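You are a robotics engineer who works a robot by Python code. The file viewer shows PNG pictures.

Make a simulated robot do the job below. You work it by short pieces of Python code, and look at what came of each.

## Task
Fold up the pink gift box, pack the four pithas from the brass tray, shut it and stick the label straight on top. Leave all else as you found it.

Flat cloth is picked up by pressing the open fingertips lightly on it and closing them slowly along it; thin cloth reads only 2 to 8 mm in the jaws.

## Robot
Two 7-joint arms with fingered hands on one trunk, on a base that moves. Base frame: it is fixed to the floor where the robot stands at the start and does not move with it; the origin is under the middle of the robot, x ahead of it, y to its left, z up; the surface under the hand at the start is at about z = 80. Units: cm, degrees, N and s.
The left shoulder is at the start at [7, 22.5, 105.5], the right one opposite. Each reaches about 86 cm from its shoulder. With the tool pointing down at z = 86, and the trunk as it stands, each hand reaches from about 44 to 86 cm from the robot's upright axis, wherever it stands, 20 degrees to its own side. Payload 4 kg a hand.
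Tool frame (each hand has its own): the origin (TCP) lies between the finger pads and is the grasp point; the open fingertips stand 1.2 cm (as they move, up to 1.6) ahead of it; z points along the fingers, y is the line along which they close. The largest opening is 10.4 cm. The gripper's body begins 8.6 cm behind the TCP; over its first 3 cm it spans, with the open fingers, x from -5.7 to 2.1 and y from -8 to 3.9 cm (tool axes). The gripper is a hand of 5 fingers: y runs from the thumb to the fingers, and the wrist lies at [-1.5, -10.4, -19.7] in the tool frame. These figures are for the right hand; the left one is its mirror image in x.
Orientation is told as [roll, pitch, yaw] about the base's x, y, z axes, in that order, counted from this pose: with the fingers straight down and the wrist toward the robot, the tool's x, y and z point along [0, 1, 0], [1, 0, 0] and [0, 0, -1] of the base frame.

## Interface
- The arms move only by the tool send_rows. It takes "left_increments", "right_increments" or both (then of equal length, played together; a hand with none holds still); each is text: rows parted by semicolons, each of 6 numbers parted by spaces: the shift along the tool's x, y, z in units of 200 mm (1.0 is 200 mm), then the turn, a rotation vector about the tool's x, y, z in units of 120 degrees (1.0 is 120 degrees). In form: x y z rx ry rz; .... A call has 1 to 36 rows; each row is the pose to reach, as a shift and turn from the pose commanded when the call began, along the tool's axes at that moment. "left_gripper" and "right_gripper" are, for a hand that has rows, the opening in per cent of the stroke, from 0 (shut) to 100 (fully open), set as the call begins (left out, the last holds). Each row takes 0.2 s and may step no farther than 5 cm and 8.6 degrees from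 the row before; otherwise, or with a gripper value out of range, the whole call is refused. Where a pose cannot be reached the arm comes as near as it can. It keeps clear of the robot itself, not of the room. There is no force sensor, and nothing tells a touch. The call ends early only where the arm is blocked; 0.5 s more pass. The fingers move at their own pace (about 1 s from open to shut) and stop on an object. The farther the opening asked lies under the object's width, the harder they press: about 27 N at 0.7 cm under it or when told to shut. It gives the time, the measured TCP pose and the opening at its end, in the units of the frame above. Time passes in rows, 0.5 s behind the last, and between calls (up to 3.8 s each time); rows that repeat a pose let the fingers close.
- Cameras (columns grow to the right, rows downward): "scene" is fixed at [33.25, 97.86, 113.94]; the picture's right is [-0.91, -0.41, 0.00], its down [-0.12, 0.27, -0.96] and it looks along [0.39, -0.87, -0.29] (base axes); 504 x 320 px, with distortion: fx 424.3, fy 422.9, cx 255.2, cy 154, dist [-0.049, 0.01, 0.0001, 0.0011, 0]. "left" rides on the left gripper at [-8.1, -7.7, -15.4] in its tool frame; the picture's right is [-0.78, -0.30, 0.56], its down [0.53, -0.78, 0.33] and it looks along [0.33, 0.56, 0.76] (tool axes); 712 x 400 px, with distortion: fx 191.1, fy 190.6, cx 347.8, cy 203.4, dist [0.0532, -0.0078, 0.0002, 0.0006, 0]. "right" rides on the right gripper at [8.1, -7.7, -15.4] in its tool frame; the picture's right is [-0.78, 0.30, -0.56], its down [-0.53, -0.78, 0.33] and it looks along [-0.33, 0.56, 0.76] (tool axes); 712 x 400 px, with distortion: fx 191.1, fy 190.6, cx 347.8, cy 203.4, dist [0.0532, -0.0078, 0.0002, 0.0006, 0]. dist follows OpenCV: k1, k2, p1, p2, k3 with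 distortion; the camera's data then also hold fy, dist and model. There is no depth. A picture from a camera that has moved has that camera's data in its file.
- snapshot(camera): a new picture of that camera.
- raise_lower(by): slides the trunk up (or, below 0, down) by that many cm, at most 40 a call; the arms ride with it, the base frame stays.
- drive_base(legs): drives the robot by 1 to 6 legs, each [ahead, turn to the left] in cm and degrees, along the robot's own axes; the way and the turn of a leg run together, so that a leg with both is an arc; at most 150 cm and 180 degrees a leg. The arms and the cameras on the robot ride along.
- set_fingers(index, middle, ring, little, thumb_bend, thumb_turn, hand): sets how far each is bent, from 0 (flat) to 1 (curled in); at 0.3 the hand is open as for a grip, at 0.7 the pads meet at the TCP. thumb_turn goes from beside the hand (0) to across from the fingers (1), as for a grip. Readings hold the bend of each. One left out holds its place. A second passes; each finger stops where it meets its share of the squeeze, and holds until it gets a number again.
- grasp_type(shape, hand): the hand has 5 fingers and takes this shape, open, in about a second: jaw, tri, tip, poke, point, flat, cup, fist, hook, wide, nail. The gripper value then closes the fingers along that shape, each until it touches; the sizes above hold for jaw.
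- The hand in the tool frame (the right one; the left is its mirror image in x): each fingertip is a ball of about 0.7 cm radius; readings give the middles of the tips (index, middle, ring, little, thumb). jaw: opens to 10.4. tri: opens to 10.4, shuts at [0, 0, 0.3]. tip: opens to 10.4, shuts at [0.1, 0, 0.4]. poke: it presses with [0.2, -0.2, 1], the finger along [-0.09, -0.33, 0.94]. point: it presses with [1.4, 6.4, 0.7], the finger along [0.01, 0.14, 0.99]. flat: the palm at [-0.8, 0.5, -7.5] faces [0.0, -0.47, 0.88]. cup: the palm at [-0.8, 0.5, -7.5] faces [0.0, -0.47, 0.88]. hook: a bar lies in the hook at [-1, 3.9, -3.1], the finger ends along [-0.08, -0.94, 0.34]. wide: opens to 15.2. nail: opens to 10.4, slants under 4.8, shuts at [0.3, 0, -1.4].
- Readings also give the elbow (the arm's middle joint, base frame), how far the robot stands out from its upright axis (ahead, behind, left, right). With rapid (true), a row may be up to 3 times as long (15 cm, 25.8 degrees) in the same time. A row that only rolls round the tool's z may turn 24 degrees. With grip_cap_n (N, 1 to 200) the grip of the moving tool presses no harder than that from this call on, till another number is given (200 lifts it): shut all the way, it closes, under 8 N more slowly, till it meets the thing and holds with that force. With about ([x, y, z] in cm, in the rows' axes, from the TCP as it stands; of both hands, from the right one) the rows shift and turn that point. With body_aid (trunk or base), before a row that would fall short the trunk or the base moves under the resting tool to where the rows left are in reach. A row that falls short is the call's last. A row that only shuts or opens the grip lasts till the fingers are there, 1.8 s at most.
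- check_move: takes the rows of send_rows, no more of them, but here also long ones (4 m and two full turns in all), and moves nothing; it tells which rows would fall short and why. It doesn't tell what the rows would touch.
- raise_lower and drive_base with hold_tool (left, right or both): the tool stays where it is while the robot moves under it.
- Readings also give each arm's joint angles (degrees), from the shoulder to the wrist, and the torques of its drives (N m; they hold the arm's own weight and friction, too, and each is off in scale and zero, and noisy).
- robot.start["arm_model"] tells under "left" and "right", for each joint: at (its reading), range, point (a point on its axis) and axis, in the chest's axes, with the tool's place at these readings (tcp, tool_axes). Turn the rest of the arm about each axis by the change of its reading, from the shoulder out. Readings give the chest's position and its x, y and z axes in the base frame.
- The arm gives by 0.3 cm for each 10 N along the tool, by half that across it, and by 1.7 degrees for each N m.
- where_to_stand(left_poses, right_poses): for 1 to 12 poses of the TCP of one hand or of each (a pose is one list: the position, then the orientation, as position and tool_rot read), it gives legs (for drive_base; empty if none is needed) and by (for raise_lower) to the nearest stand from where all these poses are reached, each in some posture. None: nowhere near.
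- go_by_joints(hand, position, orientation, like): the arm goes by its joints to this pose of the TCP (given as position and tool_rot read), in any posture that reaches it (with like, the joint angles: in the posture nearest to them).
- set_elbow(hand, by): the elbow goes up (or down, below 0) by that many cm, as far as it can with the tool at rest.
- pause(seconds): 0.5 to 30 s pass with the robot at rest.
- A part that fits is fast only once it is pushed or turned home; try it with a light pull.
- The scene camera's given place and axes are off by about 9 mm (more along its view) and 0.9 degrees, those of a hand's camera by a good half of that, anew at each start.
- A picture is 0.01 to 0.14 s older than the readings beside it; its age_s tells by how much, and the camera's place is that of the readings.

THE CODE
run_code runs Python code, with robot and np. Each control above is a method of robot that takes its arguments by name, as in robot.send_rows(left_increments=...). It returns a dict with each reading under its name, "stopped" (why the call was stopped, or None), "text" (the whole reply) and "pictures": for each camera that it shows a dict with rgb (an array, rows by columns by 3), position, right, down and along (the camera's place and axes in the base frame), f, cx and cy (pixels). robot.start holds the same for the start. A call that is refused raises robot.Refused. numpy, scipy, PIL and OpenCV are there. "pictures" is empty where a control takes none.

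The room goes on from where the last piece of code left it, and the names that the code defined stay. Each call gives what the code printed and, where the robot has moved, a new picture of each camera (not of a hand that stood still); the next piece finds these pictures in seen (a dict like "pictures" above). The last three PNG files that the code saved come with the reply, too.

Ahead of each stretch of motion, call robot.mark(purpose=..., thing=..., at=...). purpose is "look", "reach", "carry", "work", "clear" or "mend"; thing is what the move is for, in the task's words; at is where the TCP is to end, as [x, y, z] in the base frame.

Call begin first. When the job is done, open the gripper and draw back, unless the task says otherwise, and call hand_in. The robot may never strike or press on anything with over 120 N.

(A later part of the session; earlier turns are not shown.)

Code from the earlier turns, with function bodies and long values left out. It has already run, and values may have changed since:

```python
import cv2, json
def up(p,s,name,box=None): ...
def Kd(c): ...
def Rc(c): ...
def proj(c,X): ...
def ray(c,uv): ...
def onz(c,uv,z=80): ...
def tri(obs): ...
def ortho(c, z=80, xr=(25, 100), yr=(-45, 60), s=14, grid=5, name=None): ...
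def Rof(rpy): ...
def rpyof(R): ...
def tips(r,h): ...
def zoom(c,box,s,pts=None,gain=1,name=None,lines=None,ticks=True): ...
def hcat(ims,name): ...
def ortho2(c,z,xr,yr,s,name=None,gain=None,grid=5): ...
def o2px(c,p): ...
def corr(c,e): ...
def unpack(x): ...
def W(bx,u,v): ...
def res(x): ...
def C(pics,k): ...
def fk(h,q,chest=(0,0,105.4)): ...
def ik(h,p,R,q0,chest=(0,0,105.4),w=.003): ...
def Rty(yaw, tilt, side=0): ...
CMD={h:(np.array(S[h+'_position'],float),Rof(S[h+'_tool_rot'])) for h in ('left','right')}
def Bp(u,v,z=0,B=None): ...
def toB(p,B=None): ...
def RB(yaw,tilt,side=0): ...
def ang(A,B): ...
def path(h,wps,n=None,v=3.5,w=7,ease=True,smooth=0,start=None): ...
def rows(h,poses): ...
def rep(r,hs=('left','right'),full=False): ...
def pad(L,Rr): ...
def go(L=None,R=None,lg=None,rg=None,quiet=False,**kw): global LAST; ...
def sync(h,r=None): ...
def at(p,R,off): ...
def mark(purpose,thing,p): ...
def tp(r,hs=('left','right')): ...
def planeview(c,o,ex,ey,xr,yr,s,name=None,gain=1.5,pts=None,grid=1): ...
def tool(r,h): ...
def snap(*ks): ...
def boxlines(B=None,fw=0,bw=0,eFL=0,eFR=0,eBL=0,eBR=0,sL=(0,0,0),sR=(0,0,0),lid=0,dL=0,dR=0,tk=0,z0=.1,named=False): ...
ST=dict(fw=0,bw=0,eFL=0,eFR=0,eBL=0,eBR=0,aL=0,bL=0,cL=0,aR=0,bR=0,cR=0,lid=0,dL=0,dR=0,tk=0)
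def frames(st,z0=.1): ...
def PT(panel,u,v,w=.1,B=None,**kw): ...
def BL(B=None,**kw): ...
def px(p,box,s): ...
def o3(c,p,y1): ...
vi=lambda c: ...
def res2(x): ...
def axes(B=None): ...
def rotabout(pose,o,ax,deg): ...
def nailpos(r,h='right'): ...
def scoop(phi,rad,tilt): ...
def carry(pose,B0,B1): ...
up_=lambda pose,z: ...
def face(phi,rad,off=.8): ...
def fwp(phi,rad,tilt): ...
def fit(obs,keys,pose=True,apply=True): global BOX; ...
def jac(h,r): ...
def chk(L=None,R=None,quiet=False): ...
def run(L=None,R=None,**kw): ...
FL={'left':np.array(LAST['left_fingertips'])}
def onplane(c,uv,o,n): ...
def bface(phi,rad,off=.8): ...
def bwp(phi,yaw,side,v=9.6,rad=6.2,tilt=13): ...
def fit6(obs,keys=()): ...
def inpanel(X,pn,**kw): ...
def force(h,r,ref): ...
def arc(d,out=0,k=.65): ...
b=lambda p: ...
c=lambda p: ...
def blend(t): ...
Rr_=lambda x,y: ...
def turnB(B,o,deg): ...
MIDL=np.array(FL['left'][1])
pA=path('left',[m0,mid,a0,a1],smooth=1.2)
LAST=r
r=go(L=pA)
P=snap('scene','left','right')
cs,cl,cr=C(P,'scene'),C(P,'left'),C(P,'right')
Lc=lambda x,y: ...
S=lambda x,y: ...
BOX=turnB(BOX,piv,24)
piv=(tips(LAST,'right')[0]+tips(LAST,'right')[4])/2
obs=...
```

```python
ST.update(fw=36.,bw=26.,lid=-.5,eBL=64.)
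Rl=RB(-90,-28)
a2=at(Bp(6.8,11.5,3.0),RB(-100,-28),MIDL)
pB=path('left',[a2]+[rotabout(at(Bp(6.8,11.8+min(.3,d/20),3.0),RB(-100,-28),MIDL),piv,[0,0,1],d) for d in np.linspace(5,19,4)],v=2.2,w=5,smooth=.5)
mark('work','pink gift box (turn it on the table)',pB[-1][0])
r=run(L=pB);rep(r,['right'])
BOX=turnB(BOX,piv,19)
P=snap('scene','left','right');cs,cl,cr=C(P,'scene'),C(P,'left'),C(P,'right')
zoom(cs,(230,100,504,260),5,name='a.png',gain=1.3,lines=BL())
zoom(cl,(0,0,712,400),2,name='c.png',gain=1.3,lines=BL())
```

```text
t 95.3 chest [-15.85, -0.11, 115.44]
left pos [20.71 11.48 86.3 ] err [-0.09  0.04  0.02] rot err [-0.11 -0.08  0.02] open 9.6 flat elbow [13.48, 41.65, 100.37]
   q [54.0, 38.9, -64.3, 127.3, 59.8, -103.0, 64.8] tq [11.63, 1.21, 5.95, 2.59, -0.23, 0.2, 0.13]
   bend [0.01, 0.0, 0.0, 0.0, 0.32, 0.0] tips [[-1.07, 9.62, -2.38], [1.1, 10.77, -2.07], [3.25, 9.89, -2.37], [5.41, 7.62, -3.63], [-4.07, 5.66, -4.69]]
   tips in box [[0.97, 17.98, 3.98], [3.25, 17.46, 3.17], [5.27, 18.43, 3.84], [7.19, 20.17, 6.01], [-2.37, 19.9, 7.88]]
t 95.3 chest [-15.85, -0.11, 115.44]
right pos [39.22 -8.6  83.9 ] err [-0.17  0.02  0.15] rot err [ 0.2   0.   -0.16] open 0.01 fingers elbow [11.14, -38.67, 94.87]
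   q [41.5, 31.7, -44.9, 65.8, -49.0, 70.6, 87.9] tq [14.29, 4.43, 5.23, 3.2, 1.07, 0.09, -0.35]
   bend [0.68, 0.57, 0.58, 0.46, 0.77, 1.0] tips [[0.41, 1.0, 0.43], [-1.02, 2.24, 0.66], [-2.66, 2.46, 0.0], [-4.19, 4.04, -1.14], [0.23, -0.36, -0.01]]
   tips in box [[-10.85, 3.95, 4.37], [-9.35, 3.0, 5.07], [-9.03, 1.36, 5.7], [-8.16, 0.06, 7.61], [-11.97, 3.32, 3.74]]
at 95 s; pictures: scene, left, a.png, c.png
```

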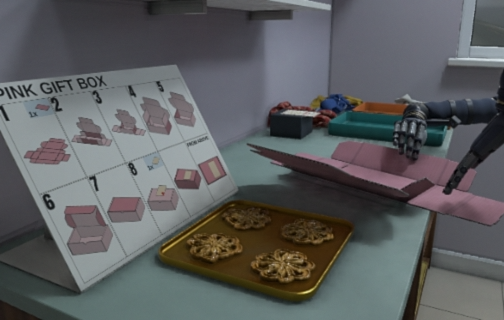

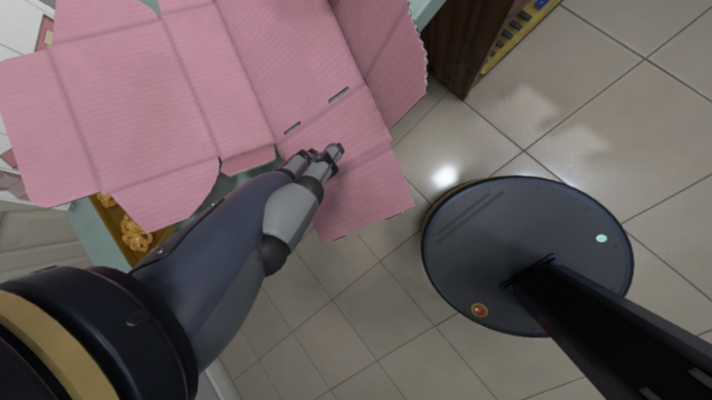

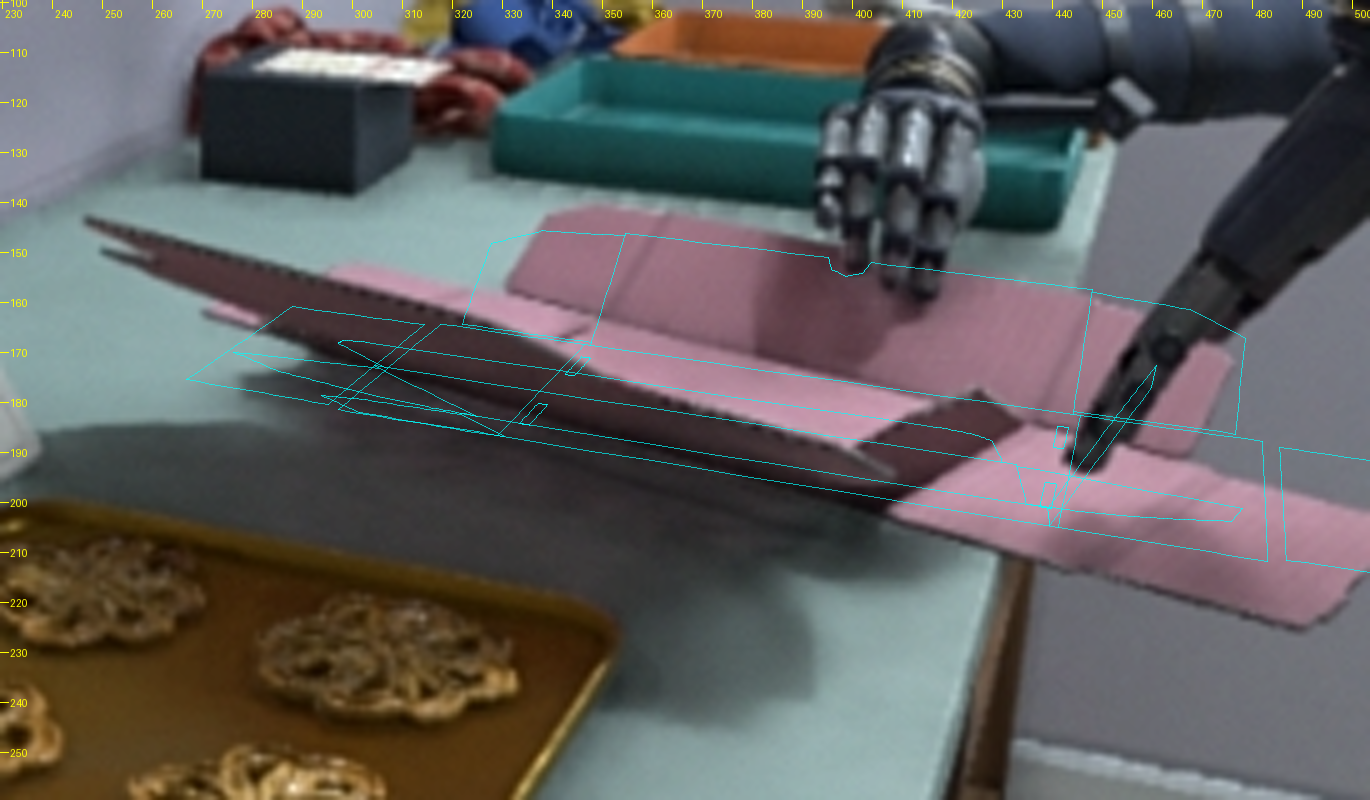

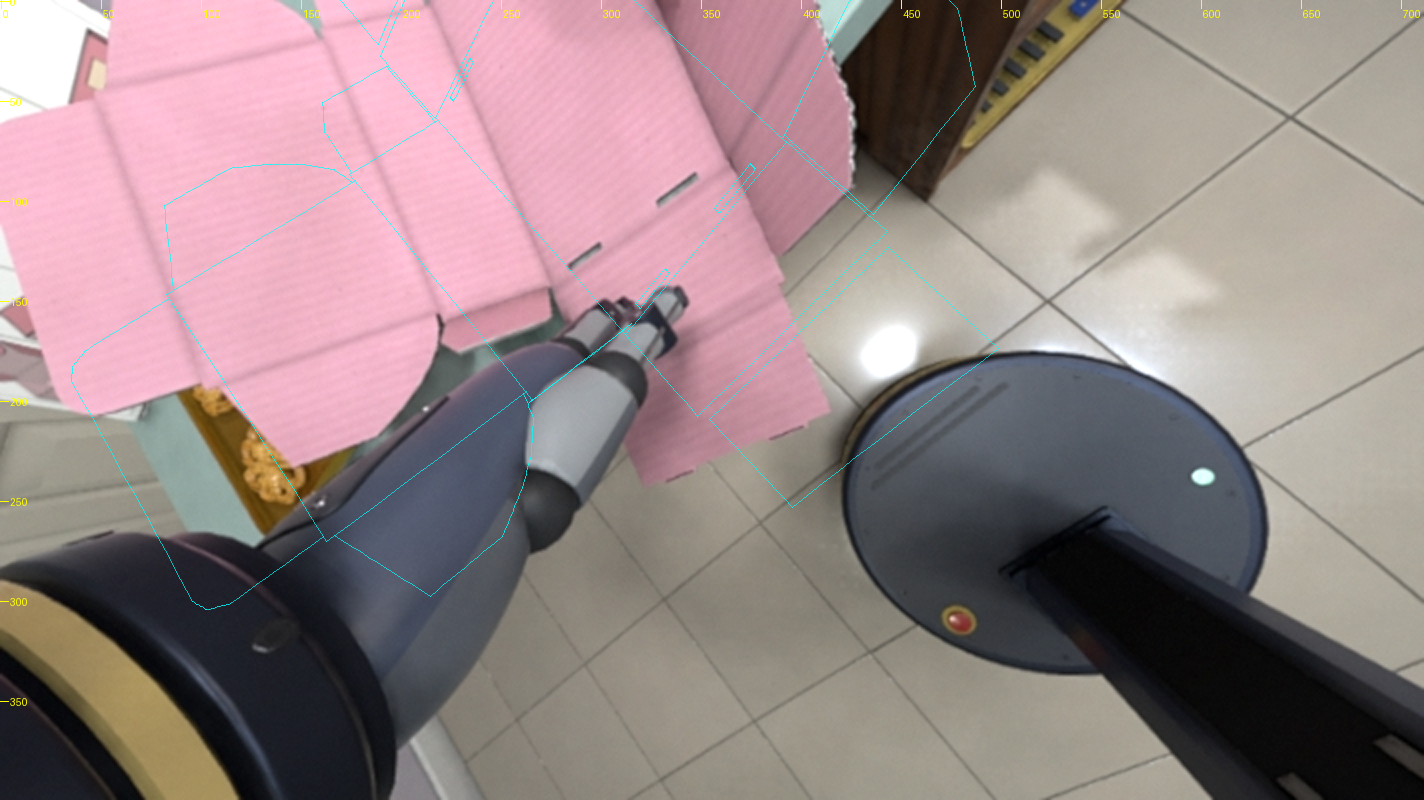

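```python
BOX=turnB(BOX,piv,-19);ST['eBL']=42.
S=lambda x,y:px((x,y),(230,100),5)
obs=[(cl,'iwL',(6.6,27.15),Lc(644,485)),(cl,'iwL',(-6.6,27.15),Lc(830,410)),(cl,'base',(3.8,11),Lc(585,256)),(cl,'base',(-3.8,11),Lc(677,190)),(cl,'base',(7.25,11.4),Lc(551,288)),
(cl,'lid',(14.74,10.9),Lc(439,315)),(cl,'lid',(28.8,10.55),Lc(198,384)),(cl,'lid',(28.8,-10.55),Lc(97,97)),(cl,'eBL',(7.45,18.05),Lc(551,319)),(cs,'iwL',(6.6,27.15),S(1305,629)),(cs,'base',(7.25,11.4),S(885,513)),(cs,'eBL',(12.0,18.05),S(977,389)),(cs,'eBL',(7.45,18.05),S(1023,425)),(cs,'fw',(-14.72,11.28),S(1093,302))]
fit(obs,['fw','bw','lid','eBL'])
zoom(cs,(340,130,504,240),8,name='a.png',gain=1.5,lines=BL())
zoom(cl,(0,0,460,260),3,name='c.png',gain=1.3,lines=BL())
```

```text
box [46.47  1.56 79.92 69.37] {'fw': 38.1, 'bw': 29.0, 'lid': -1.8, 'eBL': 48.6} res [0.1, 0.7, 0.5, 0.7, 0.5, 1.8, 6.0, 1.9, 1.5, 2.1, 1.7, 1.4, 0.8, 0.6]
at 95 s; pictures: a.png, c.png
```

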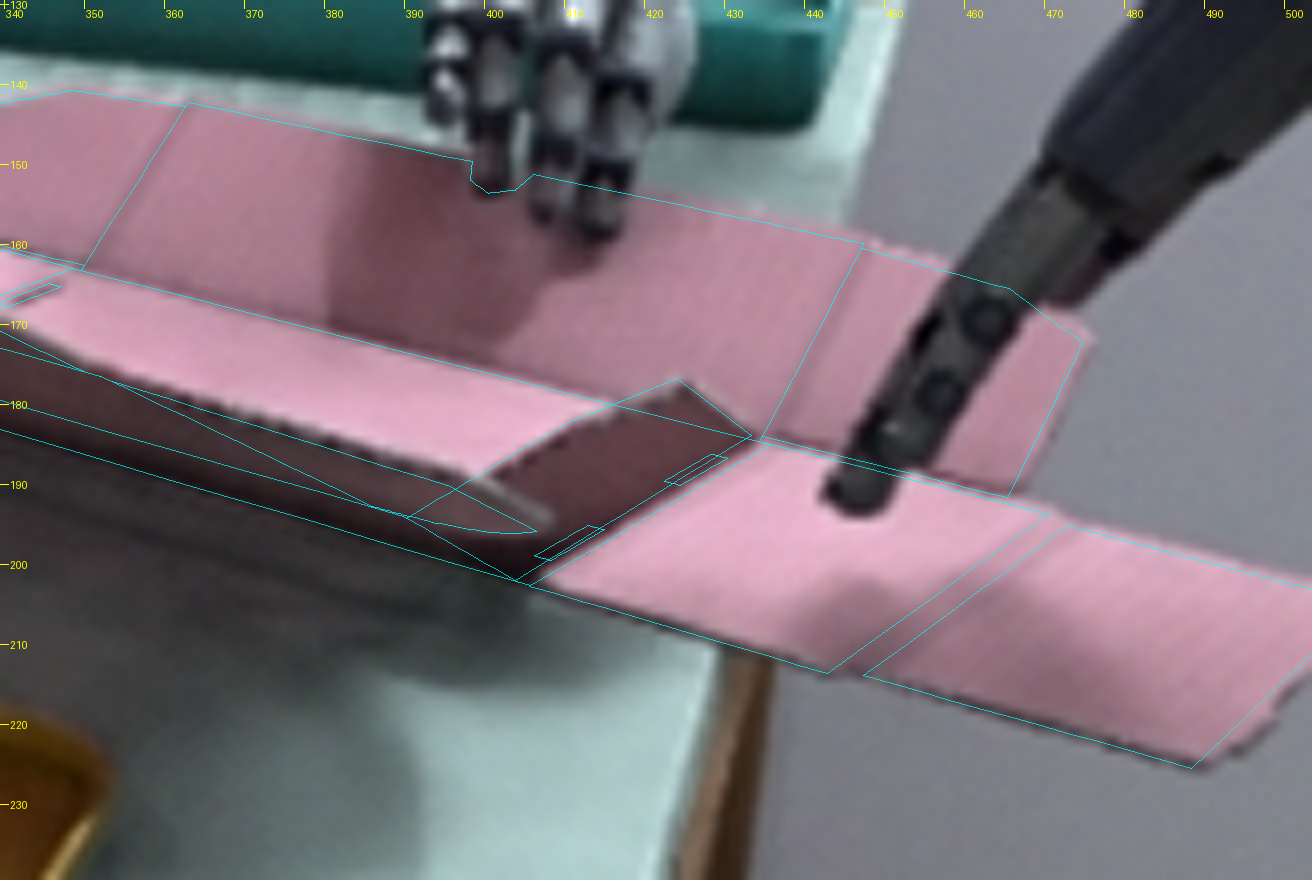

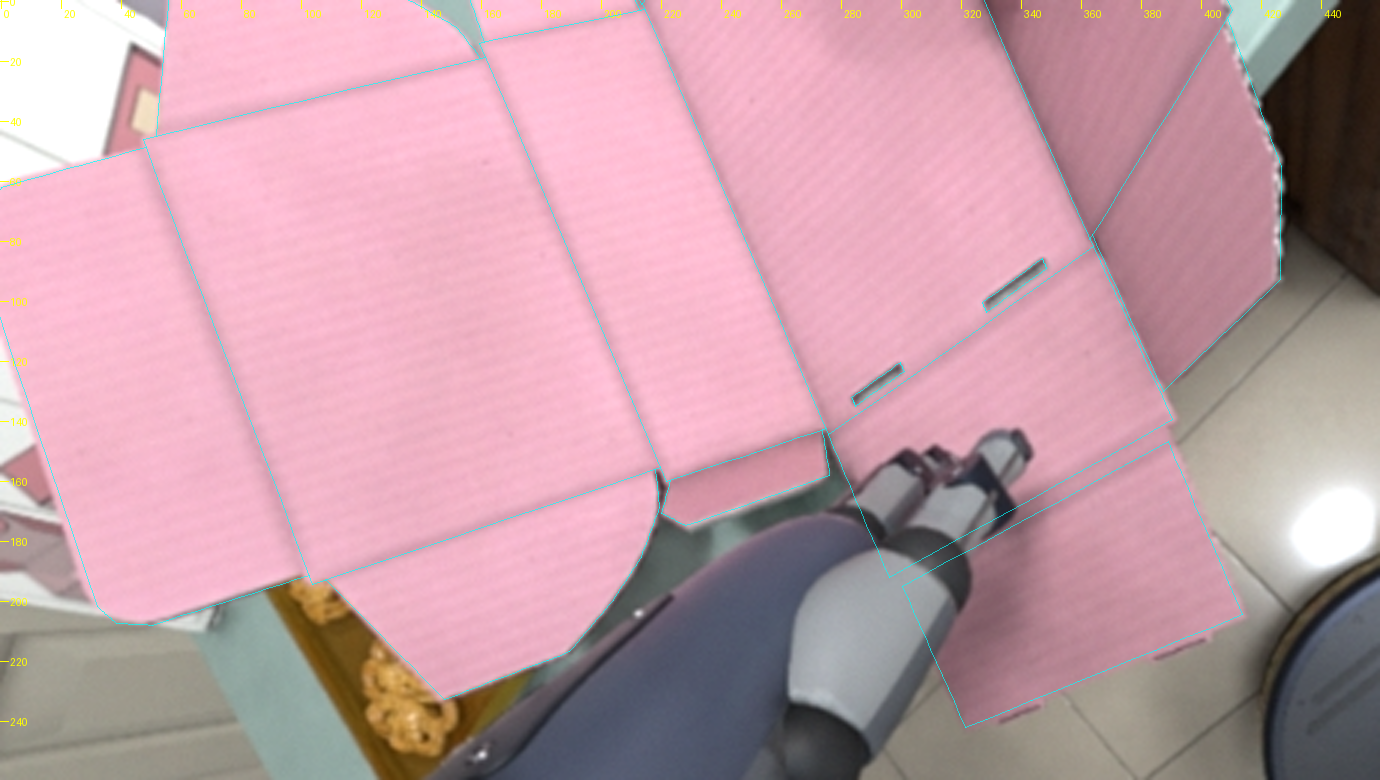

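```python
IDXL=np.array(FL['left'][0]);Rl=Rty(-10,-36)
piv=(tips(LAST,'right')[0]+tips(LAST,'right')[4])/2
d=88.3-BOX[3];print(turnB(BOX,piv,d))
w=[at(Bp(8.4,21,2.8),Rty(-11,-33),IDXL),at(Bp(8.4,21,-1.1),Rl,IDXL)]
for a in np.linspace(0,d,5):
    w.append(at(Bp(7.45,21,-1.1,B=turnB(BOX,piv,a)),Rl,IDXL))
pB=path('left',w,v=2.4,w=5,smooth=.35)
for p,R in pB: print(np.round(p+R@IDXL,1),np.round(toB(p+R@IDXL),1))
mark('work','pink gift box (turn it on the table)',pB[-1][0])
r=run(L=pB);rep(r,['right'])
BOX=turnB(BOX,piv,d)
P=snap('scene','left','right');cs,cl,cr=C(P,'scene'),C(P,'left'),C(P,'right')
zoom(cs,(230,100,504,260),5,name='a.png',gain=1.3,lines=BL())
zoom(cl,(0,0,712,400),2,name='c.png',gain=1.3,lines=BL())
```

```text
[42.89  3.48 79.92 88.3 ]
[29.9  9.5 83.8] [ 1.6 18.3  3.8]
[29.9 11.8 83.4] [ 3.7 19.1  3.5]
[29.8 14.  83.1] [ 5.8 20.   3.2]
[29.8 16.2 82.7] [ 7.9 20.8  2.8]
[29.8 16.8 80.8] [ 8.4 21.   0.9]
[29.6 16.4 78.9] [ 7.9 21.  -1. ]
[27.9 15.2 78.8] [ 6.2 22.2 -1.1]
[25.9 14.2 78.8] [ 4.6 23.7 -1.1]
[24.  13.  78.8] [ 2.8 25.  -1.1]
[22.7 12.  78.8] [ 1.4 25.9 -1.1]
[22.1 11.6 78.8] [ 0.8 26.3 -1.1]
t 97.9 chest [-15.82, -0.06, 115.63]
left pos [13.15 14.17 82.69] err [-0.14 -0.06  0.19] rot err [-0.02 -0.1   0.3 ] open 0.0 flat elbow [9.02, 45.12, 99.12]
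   q [45.3, 45.8, -66.7, 134.5, 59.8, -102.0, 69.2] tq [9.63, 1.43, 4.69, 3.49, -0.03, 0.26, 0.11]
   bend [0.0, 0.0, 0.0, 0.0, 0.32, 0.0] tips [[-1.25, 9.67, -2.52], [1.1, 10.77, -2.07], [3.25, 9.89, -2.37], [5.41, 7.62, -3.63], [-4.07, 5.66, -4.69]]
   tips in box [[0.61, 26.25, -0.86], [3.03, 26.08, -1.87], [5.04, 27.01, -1.11], [6.95, 28.5, 1.24], [-2.54, 27.65, 3.25]]
t 97.9 chest [-15.82, -0.06, 115.63]
right pos [39.22 -8.62 83.94] err [-0.17  0.    0.19] rot err [ 0.2   0.   -0.16] open 0.01 fingers elbow [11.27, -38.55, 94.83]
   q [41.5, 31.6, -44.9, 65.4, -49.0, 70.8, 87.6] tq [13.47, 3.82, 4.88, 3.61, 0.85, 0.17, -0.23]
   bend [0.68, 0.57, 0.58, 0.46, 0.77, 1.0] tips [[0.55, 1.02, 0.41], [-1.02, 2.24, 0.66], [-2.66, 2.46, 0.0], [-4.19, 4.04, -1.14], [0.06, -0.32, 0.03]]
   tips in box [[-11.33, 4.08, 4.44], [-9.78, 2.99, 5.11], [-9.47, 1.35, 5.74], [-8.61, 0.05, 7.65], [-12.29, 3.18, 3.78]]
at 98 s; pictures: scene, left, a.png, c.png
```

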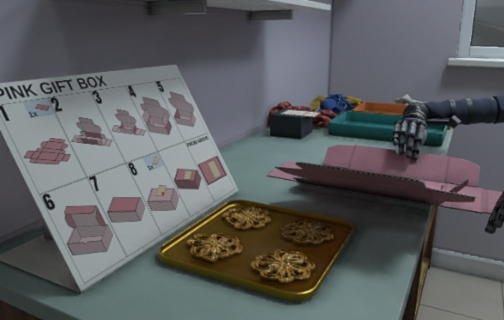

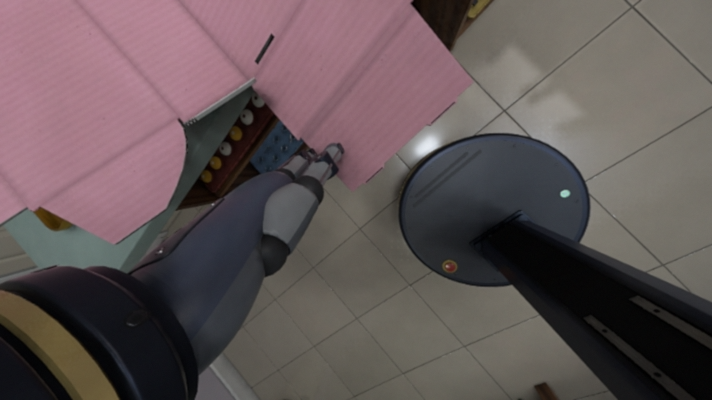

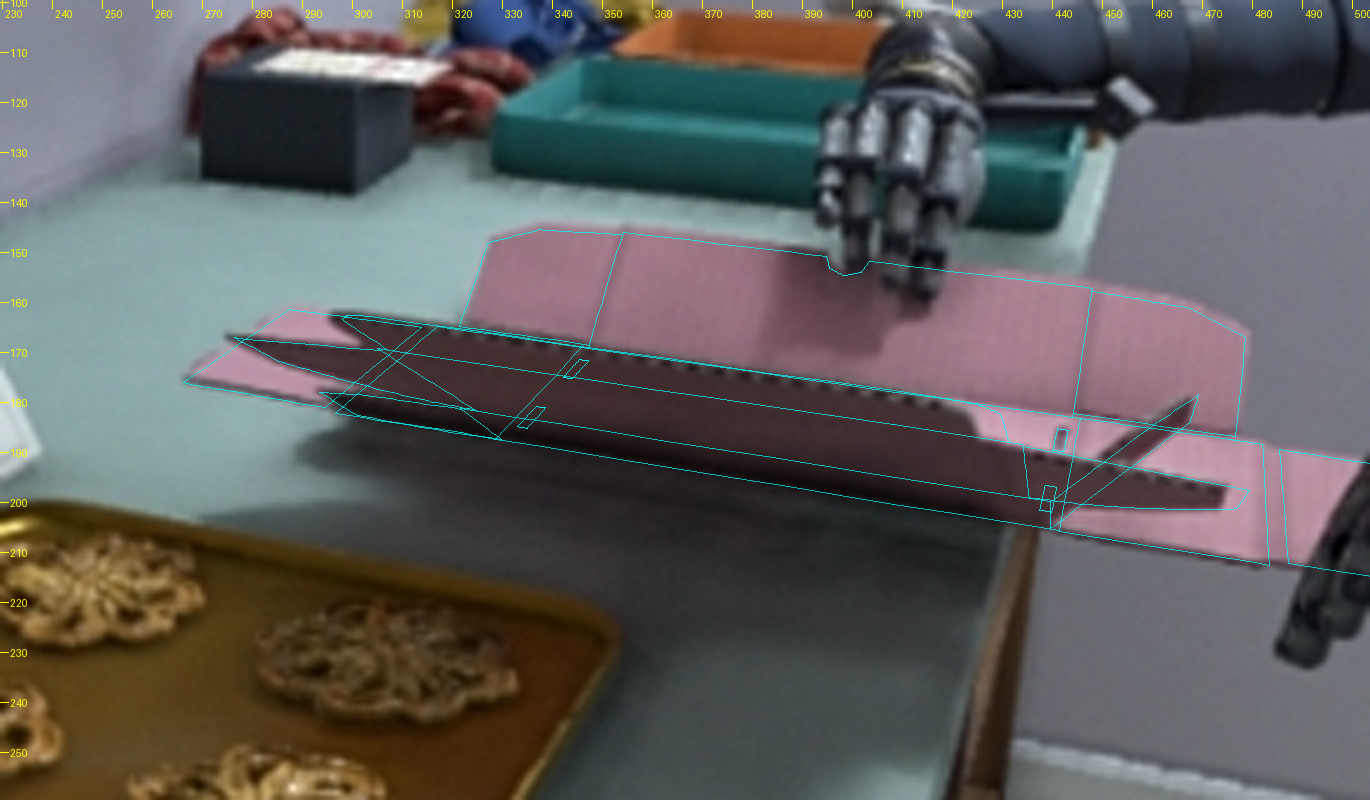

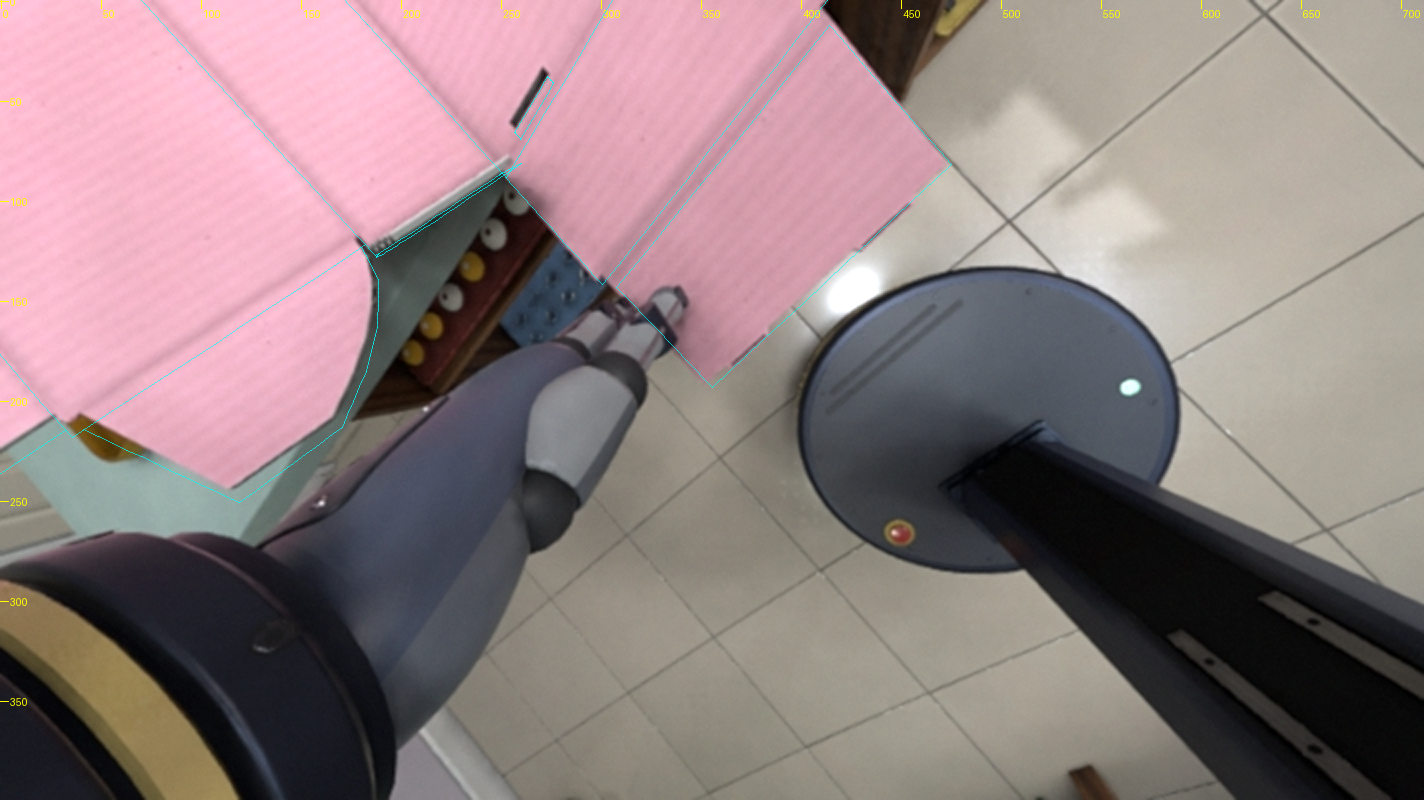

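```python
obs=[(cl,'iwL',(6.6,27.15),Lc(711,386)),(cl,'iwL',(-6.6,27.15),Lc(952,163)),(cl,'base',(3.8,11),Lc(530,97)),(cl,'lid',(14.74,10.9),Lc(358,238)),(cl,'lid',(28.8,10.55),Lc(66,419)),
(cs,'iwR',(6.6,-27.15),S(183,380)),(cs,'fw',(-14.72,11.28),S(1090,280)),(cs,'fw',(-14.72,-11.28),S(622,229)),(cs,'base',(-7.25,11.4),S(1073,410)),(cs,'eBL',(12.0,18.05),S(1195,396)),(cs,'dL',(28.8,17.1),S(1224,487))]
fit(obs[:-1],['fw','bw','lid','aL'])
POLY={'base':[(-7.25,-11.6),(7.25,-11.6),(7.25,11.6),(-7.25,11.6)],'fw':[(-14.72,-11.28),(-7.25,-11.28),(-7.25,11.28),(-14.72,11.28)],'bw':[(7.25,-11.28),(14.74,-11.28),(14.74,11.28),(7.25,11.28)],
'lid':[(14.74,-10.55),(28.8,-10.55),(28.8,10.55),(14.74,10.55)],'tk':[(28.8,-10.4),(34.5,-10.4),(35.8,-9),(35.8,9),(34.5,10.4),(28.8,10.4)]}
for s,n in ((1,'L'),(-1,'R')):
    POLY['eF'+n]=[(-7.45,11.28*s),(-7.45,18.05*s),(-13,18.05*s),(-14.6,15.8*s),(-14.7,11.28*s)]
    POLY['eB'+n]=[(7.45,11.28*s),(7.45,18.05*s),(13,18.05*s),(14.6,15.8*s),(14.7,11.28*s)]
    POLY['d'+n]=[(15,10.55*s),(15.5,12.4*s),(17.5,14.7*s),(21,17.1*s),(26.5,17.1*s),(28.5,10.55*s)]
    POLY['ow'+n]=[(-7.25,11.6*s),(7.25,11.6*s),(7.25,19.17*s),(-7.25,19.17*s)]
    POLY['top'+n]=[(-6.9,19.17*s),(6.9,19.17*s),(6.9,19.85*s),(-6.9,19.85*s)]
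    POLY['iw'+n]=[(-6.6,19.85*s),(6.6,19.85*s),(6.6,27.15*s),(-6.6,27.15*s)]
def pdist(pn,Xb,F):
    """distance of box-frame points to a panel; also side (+ inner face)"""
    q=(np.linalg.inv(F[pn])@np.c_[Xb,np.ones(len(Xb))].T).T[:,:3];poly=np.array(POLY[pn],np.float32)
    d2=np.array([max(0,-cv2.pointPolygonTest(poly,(float(a),float(b)),True)) for a,b in q[:,:2]])
    w=q[:,2]-.075;return np.hypot(d2,w)-.075,np.sign(w),q
def seg(a,b,ra,rb,n,name): return [(name,*(np.array(a,float)+(np.array(b,float)-np.array(a,float))*t),ra+(rb-ra)*t) for t in np.linspace(0,1,n)]
dF=np.array([0,.77,.636]);nF=np.array([0,-.636,.77])
st_=lambda x,s,t:np.array([x,0,0])+s*dF+t*nF
def body():
    o=[]
    for x in (-.6,1.8,4.1): o+=seg(st_(x,-2.5,-8.1),st_(x*.6+.6,-12,-8.1),1.7,2.3,6,'palm')
    o+=seg(st_(1.5,-15.5,-8.5),st_(1.5,-20.5,-8.5),3.6,4.3,3,'wrist')+seg((-8.1,-7.7,-15.4),(-8.9,-9,-17.2),1.6,2.2,2,'cam')+seg((-8,-9.3,-17.2),(-2,-9,-17),.8,.8,4,'cam')
    return o
def flatmodel():
    o=body()
    for nm,tip,x in zip(('idx','mid','ring','lit'),FL['left'][:4],(-1.3,.9,3.0,4.9)): o+=seg(tip,st_(x,-1.5,-8.1),.7,.95,8,nm)
    o+=seg(FL['left'][4],st_(-3.8,-1.7,-6.9),.7,.9,4,'th')+seg(st_(-3.8,-1.7,-6.9),st_(-3,-5.5,-6.5),.9,1.3,4,'th2')+seg(st_(-3,-5.5,-6.5),st_(-1.5,-9.5,-6.3),1.3,2,4,'th3')
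    return o
def mk(o): return dict(n=np.array([x[0] for x in o]),p=np.array([x[1:4] for x in o],float),r=np.array([x[4] for x in o]))
def mirror(M): return dict(n=M['n'],p=M['p']*[-1,1,1],r=M['r'])
HM={('left','flat'):mk(flatmodel())};HM['right','flat']=mirror(HM['left','flat'])
def hw(M,pose): return pose[0]+M['p']@pose[1].T
def clear(M,pose,thr=.6,B=None,skip=(),**kw):
    X=hw(M,pose);Xb=toB(X,B);F=frames({**ST,**kw});out={}
    for pn in POLY:
        if pn in skip: continue
        d,sg,q=pdist(pn,Xb,F);d=d-M['r']
        for nm in set(M['n'][d<thr]):
            m=np.where(M['n']==nm)[0];i=m[np.argmin(d[m])];out[f"{nm}-{pn}{'+' if sg[i]>0 else '-'}"]=round(float(d[i]),1)
    ex_=32.9+.032*X[:,1];dt=np.hypot(np.maximum(0,ex_-X[:,0]),np.maximum(0,X[:,2]-79.92))-M['r']
    for nm in set(M['n'][dt<thr]): out[f'{nm}-table']=round(float(dt[M['n']==nm].min()),1)
    return out
def showhand(M,pose): return [np.r_[x,r] for x,r in zip(hw(M,pose),M['r'])]
I1=zoom(cl,(0,100,400,400),2,gain=1.5,pts=showhand(HM['left','flat'],CMD['left']))
I2=zoom(cr,(60,0,360,220),3,gain=1.5,pts=showhand(HM['left','flat'],CMD['left']))
hcat([I1,I2],'a.png')
```

```text
box [43.07  3.04 79.92 87.4 ] {'fw': 40.9, 'bw': 32.2, 'lid': -6.9, 'aL': 0.2} res [1.9, 1.0, 2.5, 2.3, 1.7, 0.7, 0.8, 1.0, 1.2, 1.5]
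at 98 s; pictures: a.png
```

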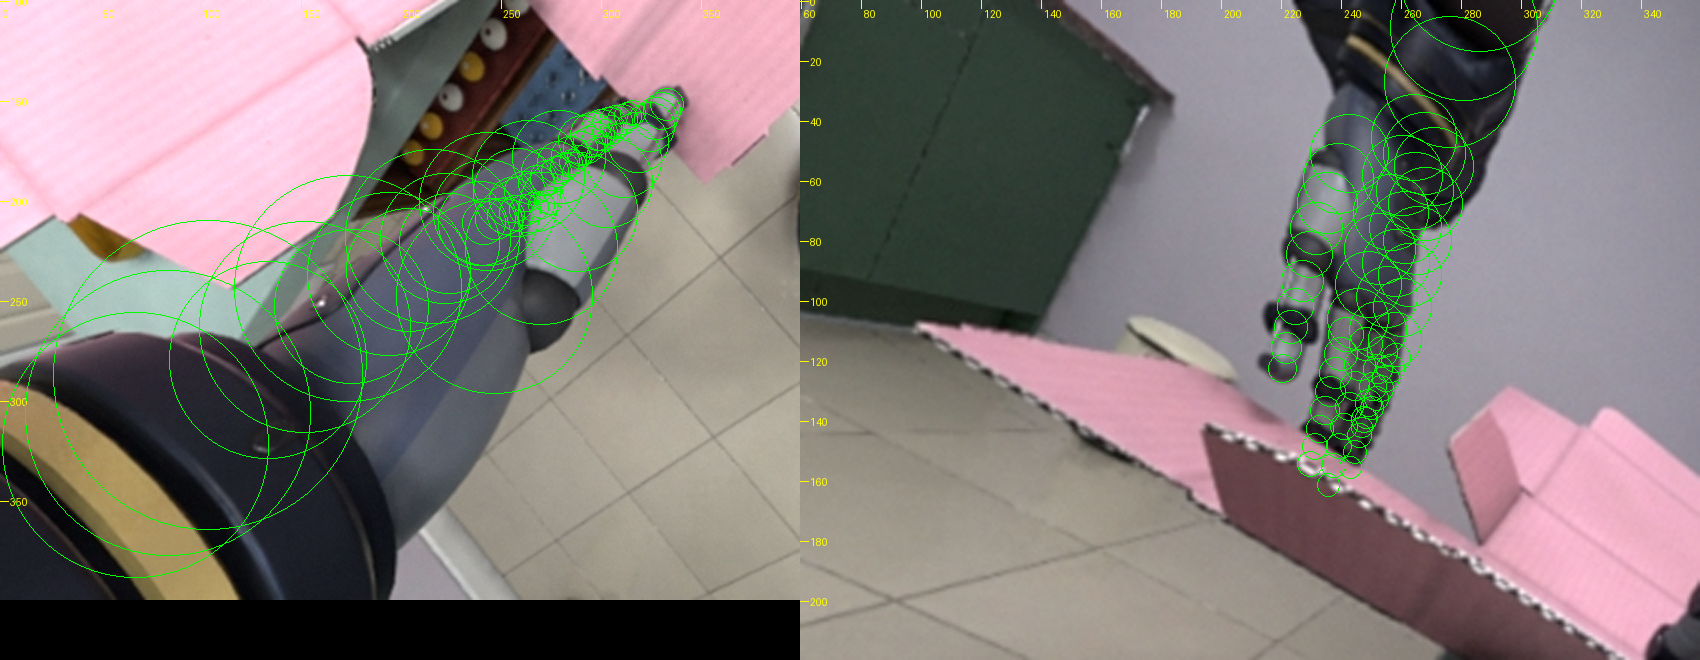

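```python
ST.update(fw=39.,bw=29.,lid=-3.,aL=0.)
MIDR=np.array(FL['right'][1]);THL=np.array(FL['left'][4]);THR=np.array(FL['right'][4]);MLf=HM['left','flat'];MRf=HM['right','flat']
g=CMD['right']
r1=(g[0]-4.5*g[1][:,2],g[1]);r2=(r1[0]+[0,0,2.5],RB(0,24))
pR1=path('right',[r1,r2],v=2.5,smooth=.5)
hold=at(Bp(-1.5,5.5,.85),RB(0,10),MIDR)
print('hold',clear(MRf,hold,1.0),'r2',clear(MRf,r2,1.5),np.round(toB(r2[0]+r2[1]@MIDR),1))
def bwp(th,rad=6.2,v=8.6,off=.85):
    a=np.radians(th);return Bp(7.25+rad*np.cos(a)+off*np.sin(a),v,.1+rad*np.sin(a)-off*np.cos(a))
def Rb(th): return RB(-90+np.interp(th,[29,90,163],[-6,-12,-8]),np.interp(th,[29,90,163],[30,27,15]),np.interp(th,[29,90,163],[0,15,40]))
ent=at(Bp(13.4,8.6,1.5),Rb(29),THL);pre=at(Bp(13.9,19,1.6),Rb(29),THL)
l1=at([27,19,75.5],Rty(-9,-5),MIDL);l2=at([28,21.5,78.5],Rty(-9,20),MIDL)
pL1=path('left',[(CMD['left'][0]+[.5,1.5,-.3],CMD['left'][1]),l1,l2,pre],smooth=.8)
print(chk(pL1,pR1),len(pL1),len(pR1))
for p in pL1+[ent]: print(np.round(toB(p[0]+p[1]@THL),1),clear(MLf,p))
for th in (29,45,60,75,90,105,120,135,150,163):
    p=at(bwp(th),Rb(th),THL);print(th,clear(MLf,p,.8,bw=th,lid=0,eBL=48 if th<93 else 12),np.round(p[0]+p[1]@[1.5,-10.4,-19.7],1))
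print(clear(MRf,up_(hold,-1),.8,bw=163,lid=-18,eBL=12))
```

```text
hold {'lit-base+': 0.8, 'idx-base+': 0.4, 'ring-base+': 0.4, 'mid-base+': -0.0, 'th2-fw+': -0.6, 'th3-fw+': -0.6, 'th-fw+': 0.5, 'palm-fw+': 0.4, 'th2-eFL+': 0.5, 'th3-eFL+': 0.6, 'th-eFL+': 0.9, 'lit-table': 0.9, 'idx-table': 0.5, 'ring-table': 0.5, 'mid-table': 0.1} r2 {} [-6.   2.  15.6]
12 rows: every row is in reach
True 12 7
[ 6.1 23.2  2.7] {}
[ 7.3 22.8  2. ] {}
[ 8.2 22.5  1.2] {}
[ 9.1 22.3  0.4] {}
[10.  22.2 -0.5] {}
[10.9 22.1 -0.9] {}
[11.6 22.  -0.8] {}
[12.3 22.1 -0.6] {}
[13.  22.  -0.5] {}
[13.5 21.1  0.2] {}
[13.8 19.7  1.1] {}
[13.9 19.   1.6] {}
[13.4  8.6  1.5] {'palm-dL-': -0.2, 'lit-table': 0.4}
29 {'th2-bw-': -0.0, 'th-bw-': -0.0, 'th2-lid-': 0.5, 'idx-lid-': 0.1, 'th-lid-': 0.3, 'palm-lid-': 0.0, 'th2-eBL-': -0.0, 'th-eBL-': -0.0, 'th2-dL-': 0.4, 'idx-dL-': 0.1, 'th-dL-': 0.5, 'palm-dL-': -0.9} [14.8 25.2 87.3]
45 {'th2-bw-': 0.1, 'th-bw-': 0.1, 'th2-lid-': 0.6, 'idx-lid-': 0.8, 'th-lid-': 0.4, 'palm-lid-': 0.7, 'th2-eBL-': 0.1, 'th-eBL-': 0.1, 'th2-dL-': 0.6, 'idx-dL-': 0.8, 'th-dL-': 0.6, 'palm-dL-': 0.3} [15.1 24.5 89.5]
60 {'th2-bw-': 0.3, 'th-bw-': 0.1, 'th2-lid-': 0.7, 'th-lid-': 0.5, 'th2-eBL-': 0.3, 'th-eBL-': 0.3, 'th2-dL-': 0.7, 'th-dL-': 0.7} [15.2 23.5 91.2]
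75 {'th2-bw-': 0.5, 'th-bw-': 0.0, 'th-lid-': 0.6, 'th2-eBL-': 0.5, 'th-eBL-': 0.5, 'th-dL-': 0.8} [15.4 22.1 92.6]
90 {'th2-bw-': 0.7, 'th-bw-': 0.0, 'th-lid-': 0.7, 'th2-eBL-': 0.7, 'th-eBL-': 0.7} [15.5 20.5 93.6]
105 {'th2-bw-': 0.7, 'th-bw-': 0.1, 'th-lid-': 0.7, 'th2-eBL-': 0.7, 'th-eBL-': 0.7} [15.3 17.6 94.8]
120 {'th2-bw-': 0.7, 'th-bw-': 0.1, 'th-lid-': 0.8, 'th2-eBL-': 0.7, 'th-eBL-': 0.7} [15.2 14.5 95.4]
135 {'th2-bw-': 0.7, 'th-bw-': 0.1, 'th-lid-': 0.8, 'th2-eBL-': 0.7, 'th-eBL-': 0.7} [15.1 11.5 95.4]
150 {'th2-bw-': 0.7, 'th-bw-': 0.0, 'th-lid-': 0.8, 'th2-eBL-': 0.7, 'th-eBL-': 0.7} [15.1  8.6 94.9]
163 {'th2-bw-': 0.8, 'th-bw-': 0.1, 'th-lid-': 0.8, 'th2-eBL-': 0.8, 'th-eBL-': 0.7} [15.2  6.2 94.2]
{'lit-base+': -0.2, 'idx-base+': -0.6, 'ring-base+': -0.6, 'mid-base-': -0.5, 'th2-fw+': -1.2, 'th3-fw-': -1.1, 'th-fw+': -0.2, 'palm-fw+': -0.5, 'th2-eFL+': 0.3, 'th3-eFL-': 0.5, 'th-eFL+': 0.3, 'lit-table': -0.1, 'idx-table': -0.5, 'ring-table': -0.5, 'mid-table': -0.7}
at 98 s; pictures: scene
```

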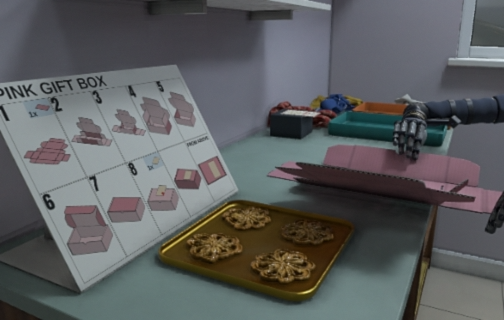

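```python
r2=(r1[0]+[0,0,1.5],RB(0,18))
pR1=[g,g]+path('right',[r1,r2],v=2.2,smooth=.5)
mark('clear','pink gift box',pR1[-1][0])
r=run(L=pL1,R=pR1,rg=45)
r=robot.grasp_type(shape='flat',hand='right');LAST=r;rep(r,['right'])
P=snap('scene','left','right');cs,cl,cr=C(P,'scene'),C(P,'left'),C(P,'right')
zoom(cs,(230,80,504,240),5,name='a.png',gain=1.3,lines=BL())
zoom(cl,(0,0,712,400),2,name='b.png',gain=1.3,lines=BL())
zoom(cr,(0,0,712,400),2,name='c.png',gain=1.3,lines=BL())
```

```text
t 100.8 chest [-15.81, 0.05, 115.57]
left pos [22.88 22.15 74.71] err [-0.04 -0.05  0.03] rot err [-0.04  0.31 -0.05] open 9.57 flat elbow [-6.01, 52.09, 101.05]
   q [9.5, 66.9, -72.6, 127.5, -49.4, -55.8, 104.6] tq [4.58, 7.22, 3.72, 5.47, -0.77, -0.19, 0.18]
   bend [0.0, 0.0, 0.0, 0.0, 0.32, 0.0] tips [[-1.27, 9.62, -2.42], [1.1, 10.77, -2.07], [3.25, 9.89, -2.37], [5.41, 7.62, -3.63], [-4.07, 5.66, -4.69]]
   tips in box [[16.17, 14.06, 1.66], [18.4, 12.64, 1.92], [20.63, 13.32, 1.74], [23.05, 15.68, 1.71], [13.86, 18.89, 1.67]]
right pos [ 39.23 -11.76  88.71] err [-0.2  -0.01  0.23] rot err [ 0.3  -0.11 -0.03] open 4.69 jaw elbow [12.85, -43.14, 101.75]
   q [55.1, 41.4, -55.2, 83.4, -69.1, 65.7, 117.0] tq [13.82, 3.61, 7.82, 2.3, 0.99, -0.59, -0.23]
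   bend [0.52, 0.52, 0.52, 0.52, 0.52, 1.0] tips [[0.67, 3.17, 0.35], [-1.03, 3.13, 0.34], [-2.72, 3.17, -0.02], [-4.38, 3.36, -1.23], [0.01, -3.1, 0.3]]
   tips in box [[-11.84, 3.84, 9.45], [-11.88, 2.14, 9.45], [-11.96, 0.45, 9.81], [-12.16, -1.21, 11.02], [-17.81, 3.18, 7.53]]
t 101.7 chest [-15.81, 0.05, 115.57]
right pos [ 39.22 -11.75  88.71] err [-0.21 -0.    0.23] rot err [ 0.3  -0.11 -0.03] open 9.57 flat elbow [12.85, -43.14, 101.75]
   q [55.1, 41.4, -55.2, 83.4, -69.1, 65.7, 117.0] tq [14.87, 3.62, 7.62, 2.04, 1.11, -0.76, -0.19]
   bend [0.06, 0.05, 0.04, 0.1, 0.32, 0.06] tips [[1.15, 9.07, -1.87], [-1.04, 9.92, -1.25], [-3.21, 9.22, -1.9], [-5.3, 6.99, -2.95], [4.39, 5.5, -4.67]]
   tips in box [[-6.93, 4.33, 13.41], [-5.93, 2.14, 13.09], [-6.8, -0.03, 13.49], [-9.24, -2.12, 13.79], [-11.19, 7.58, 14.94]]
at 102 s; pictures: scene, right, left, a.png, b.png, c.png
```

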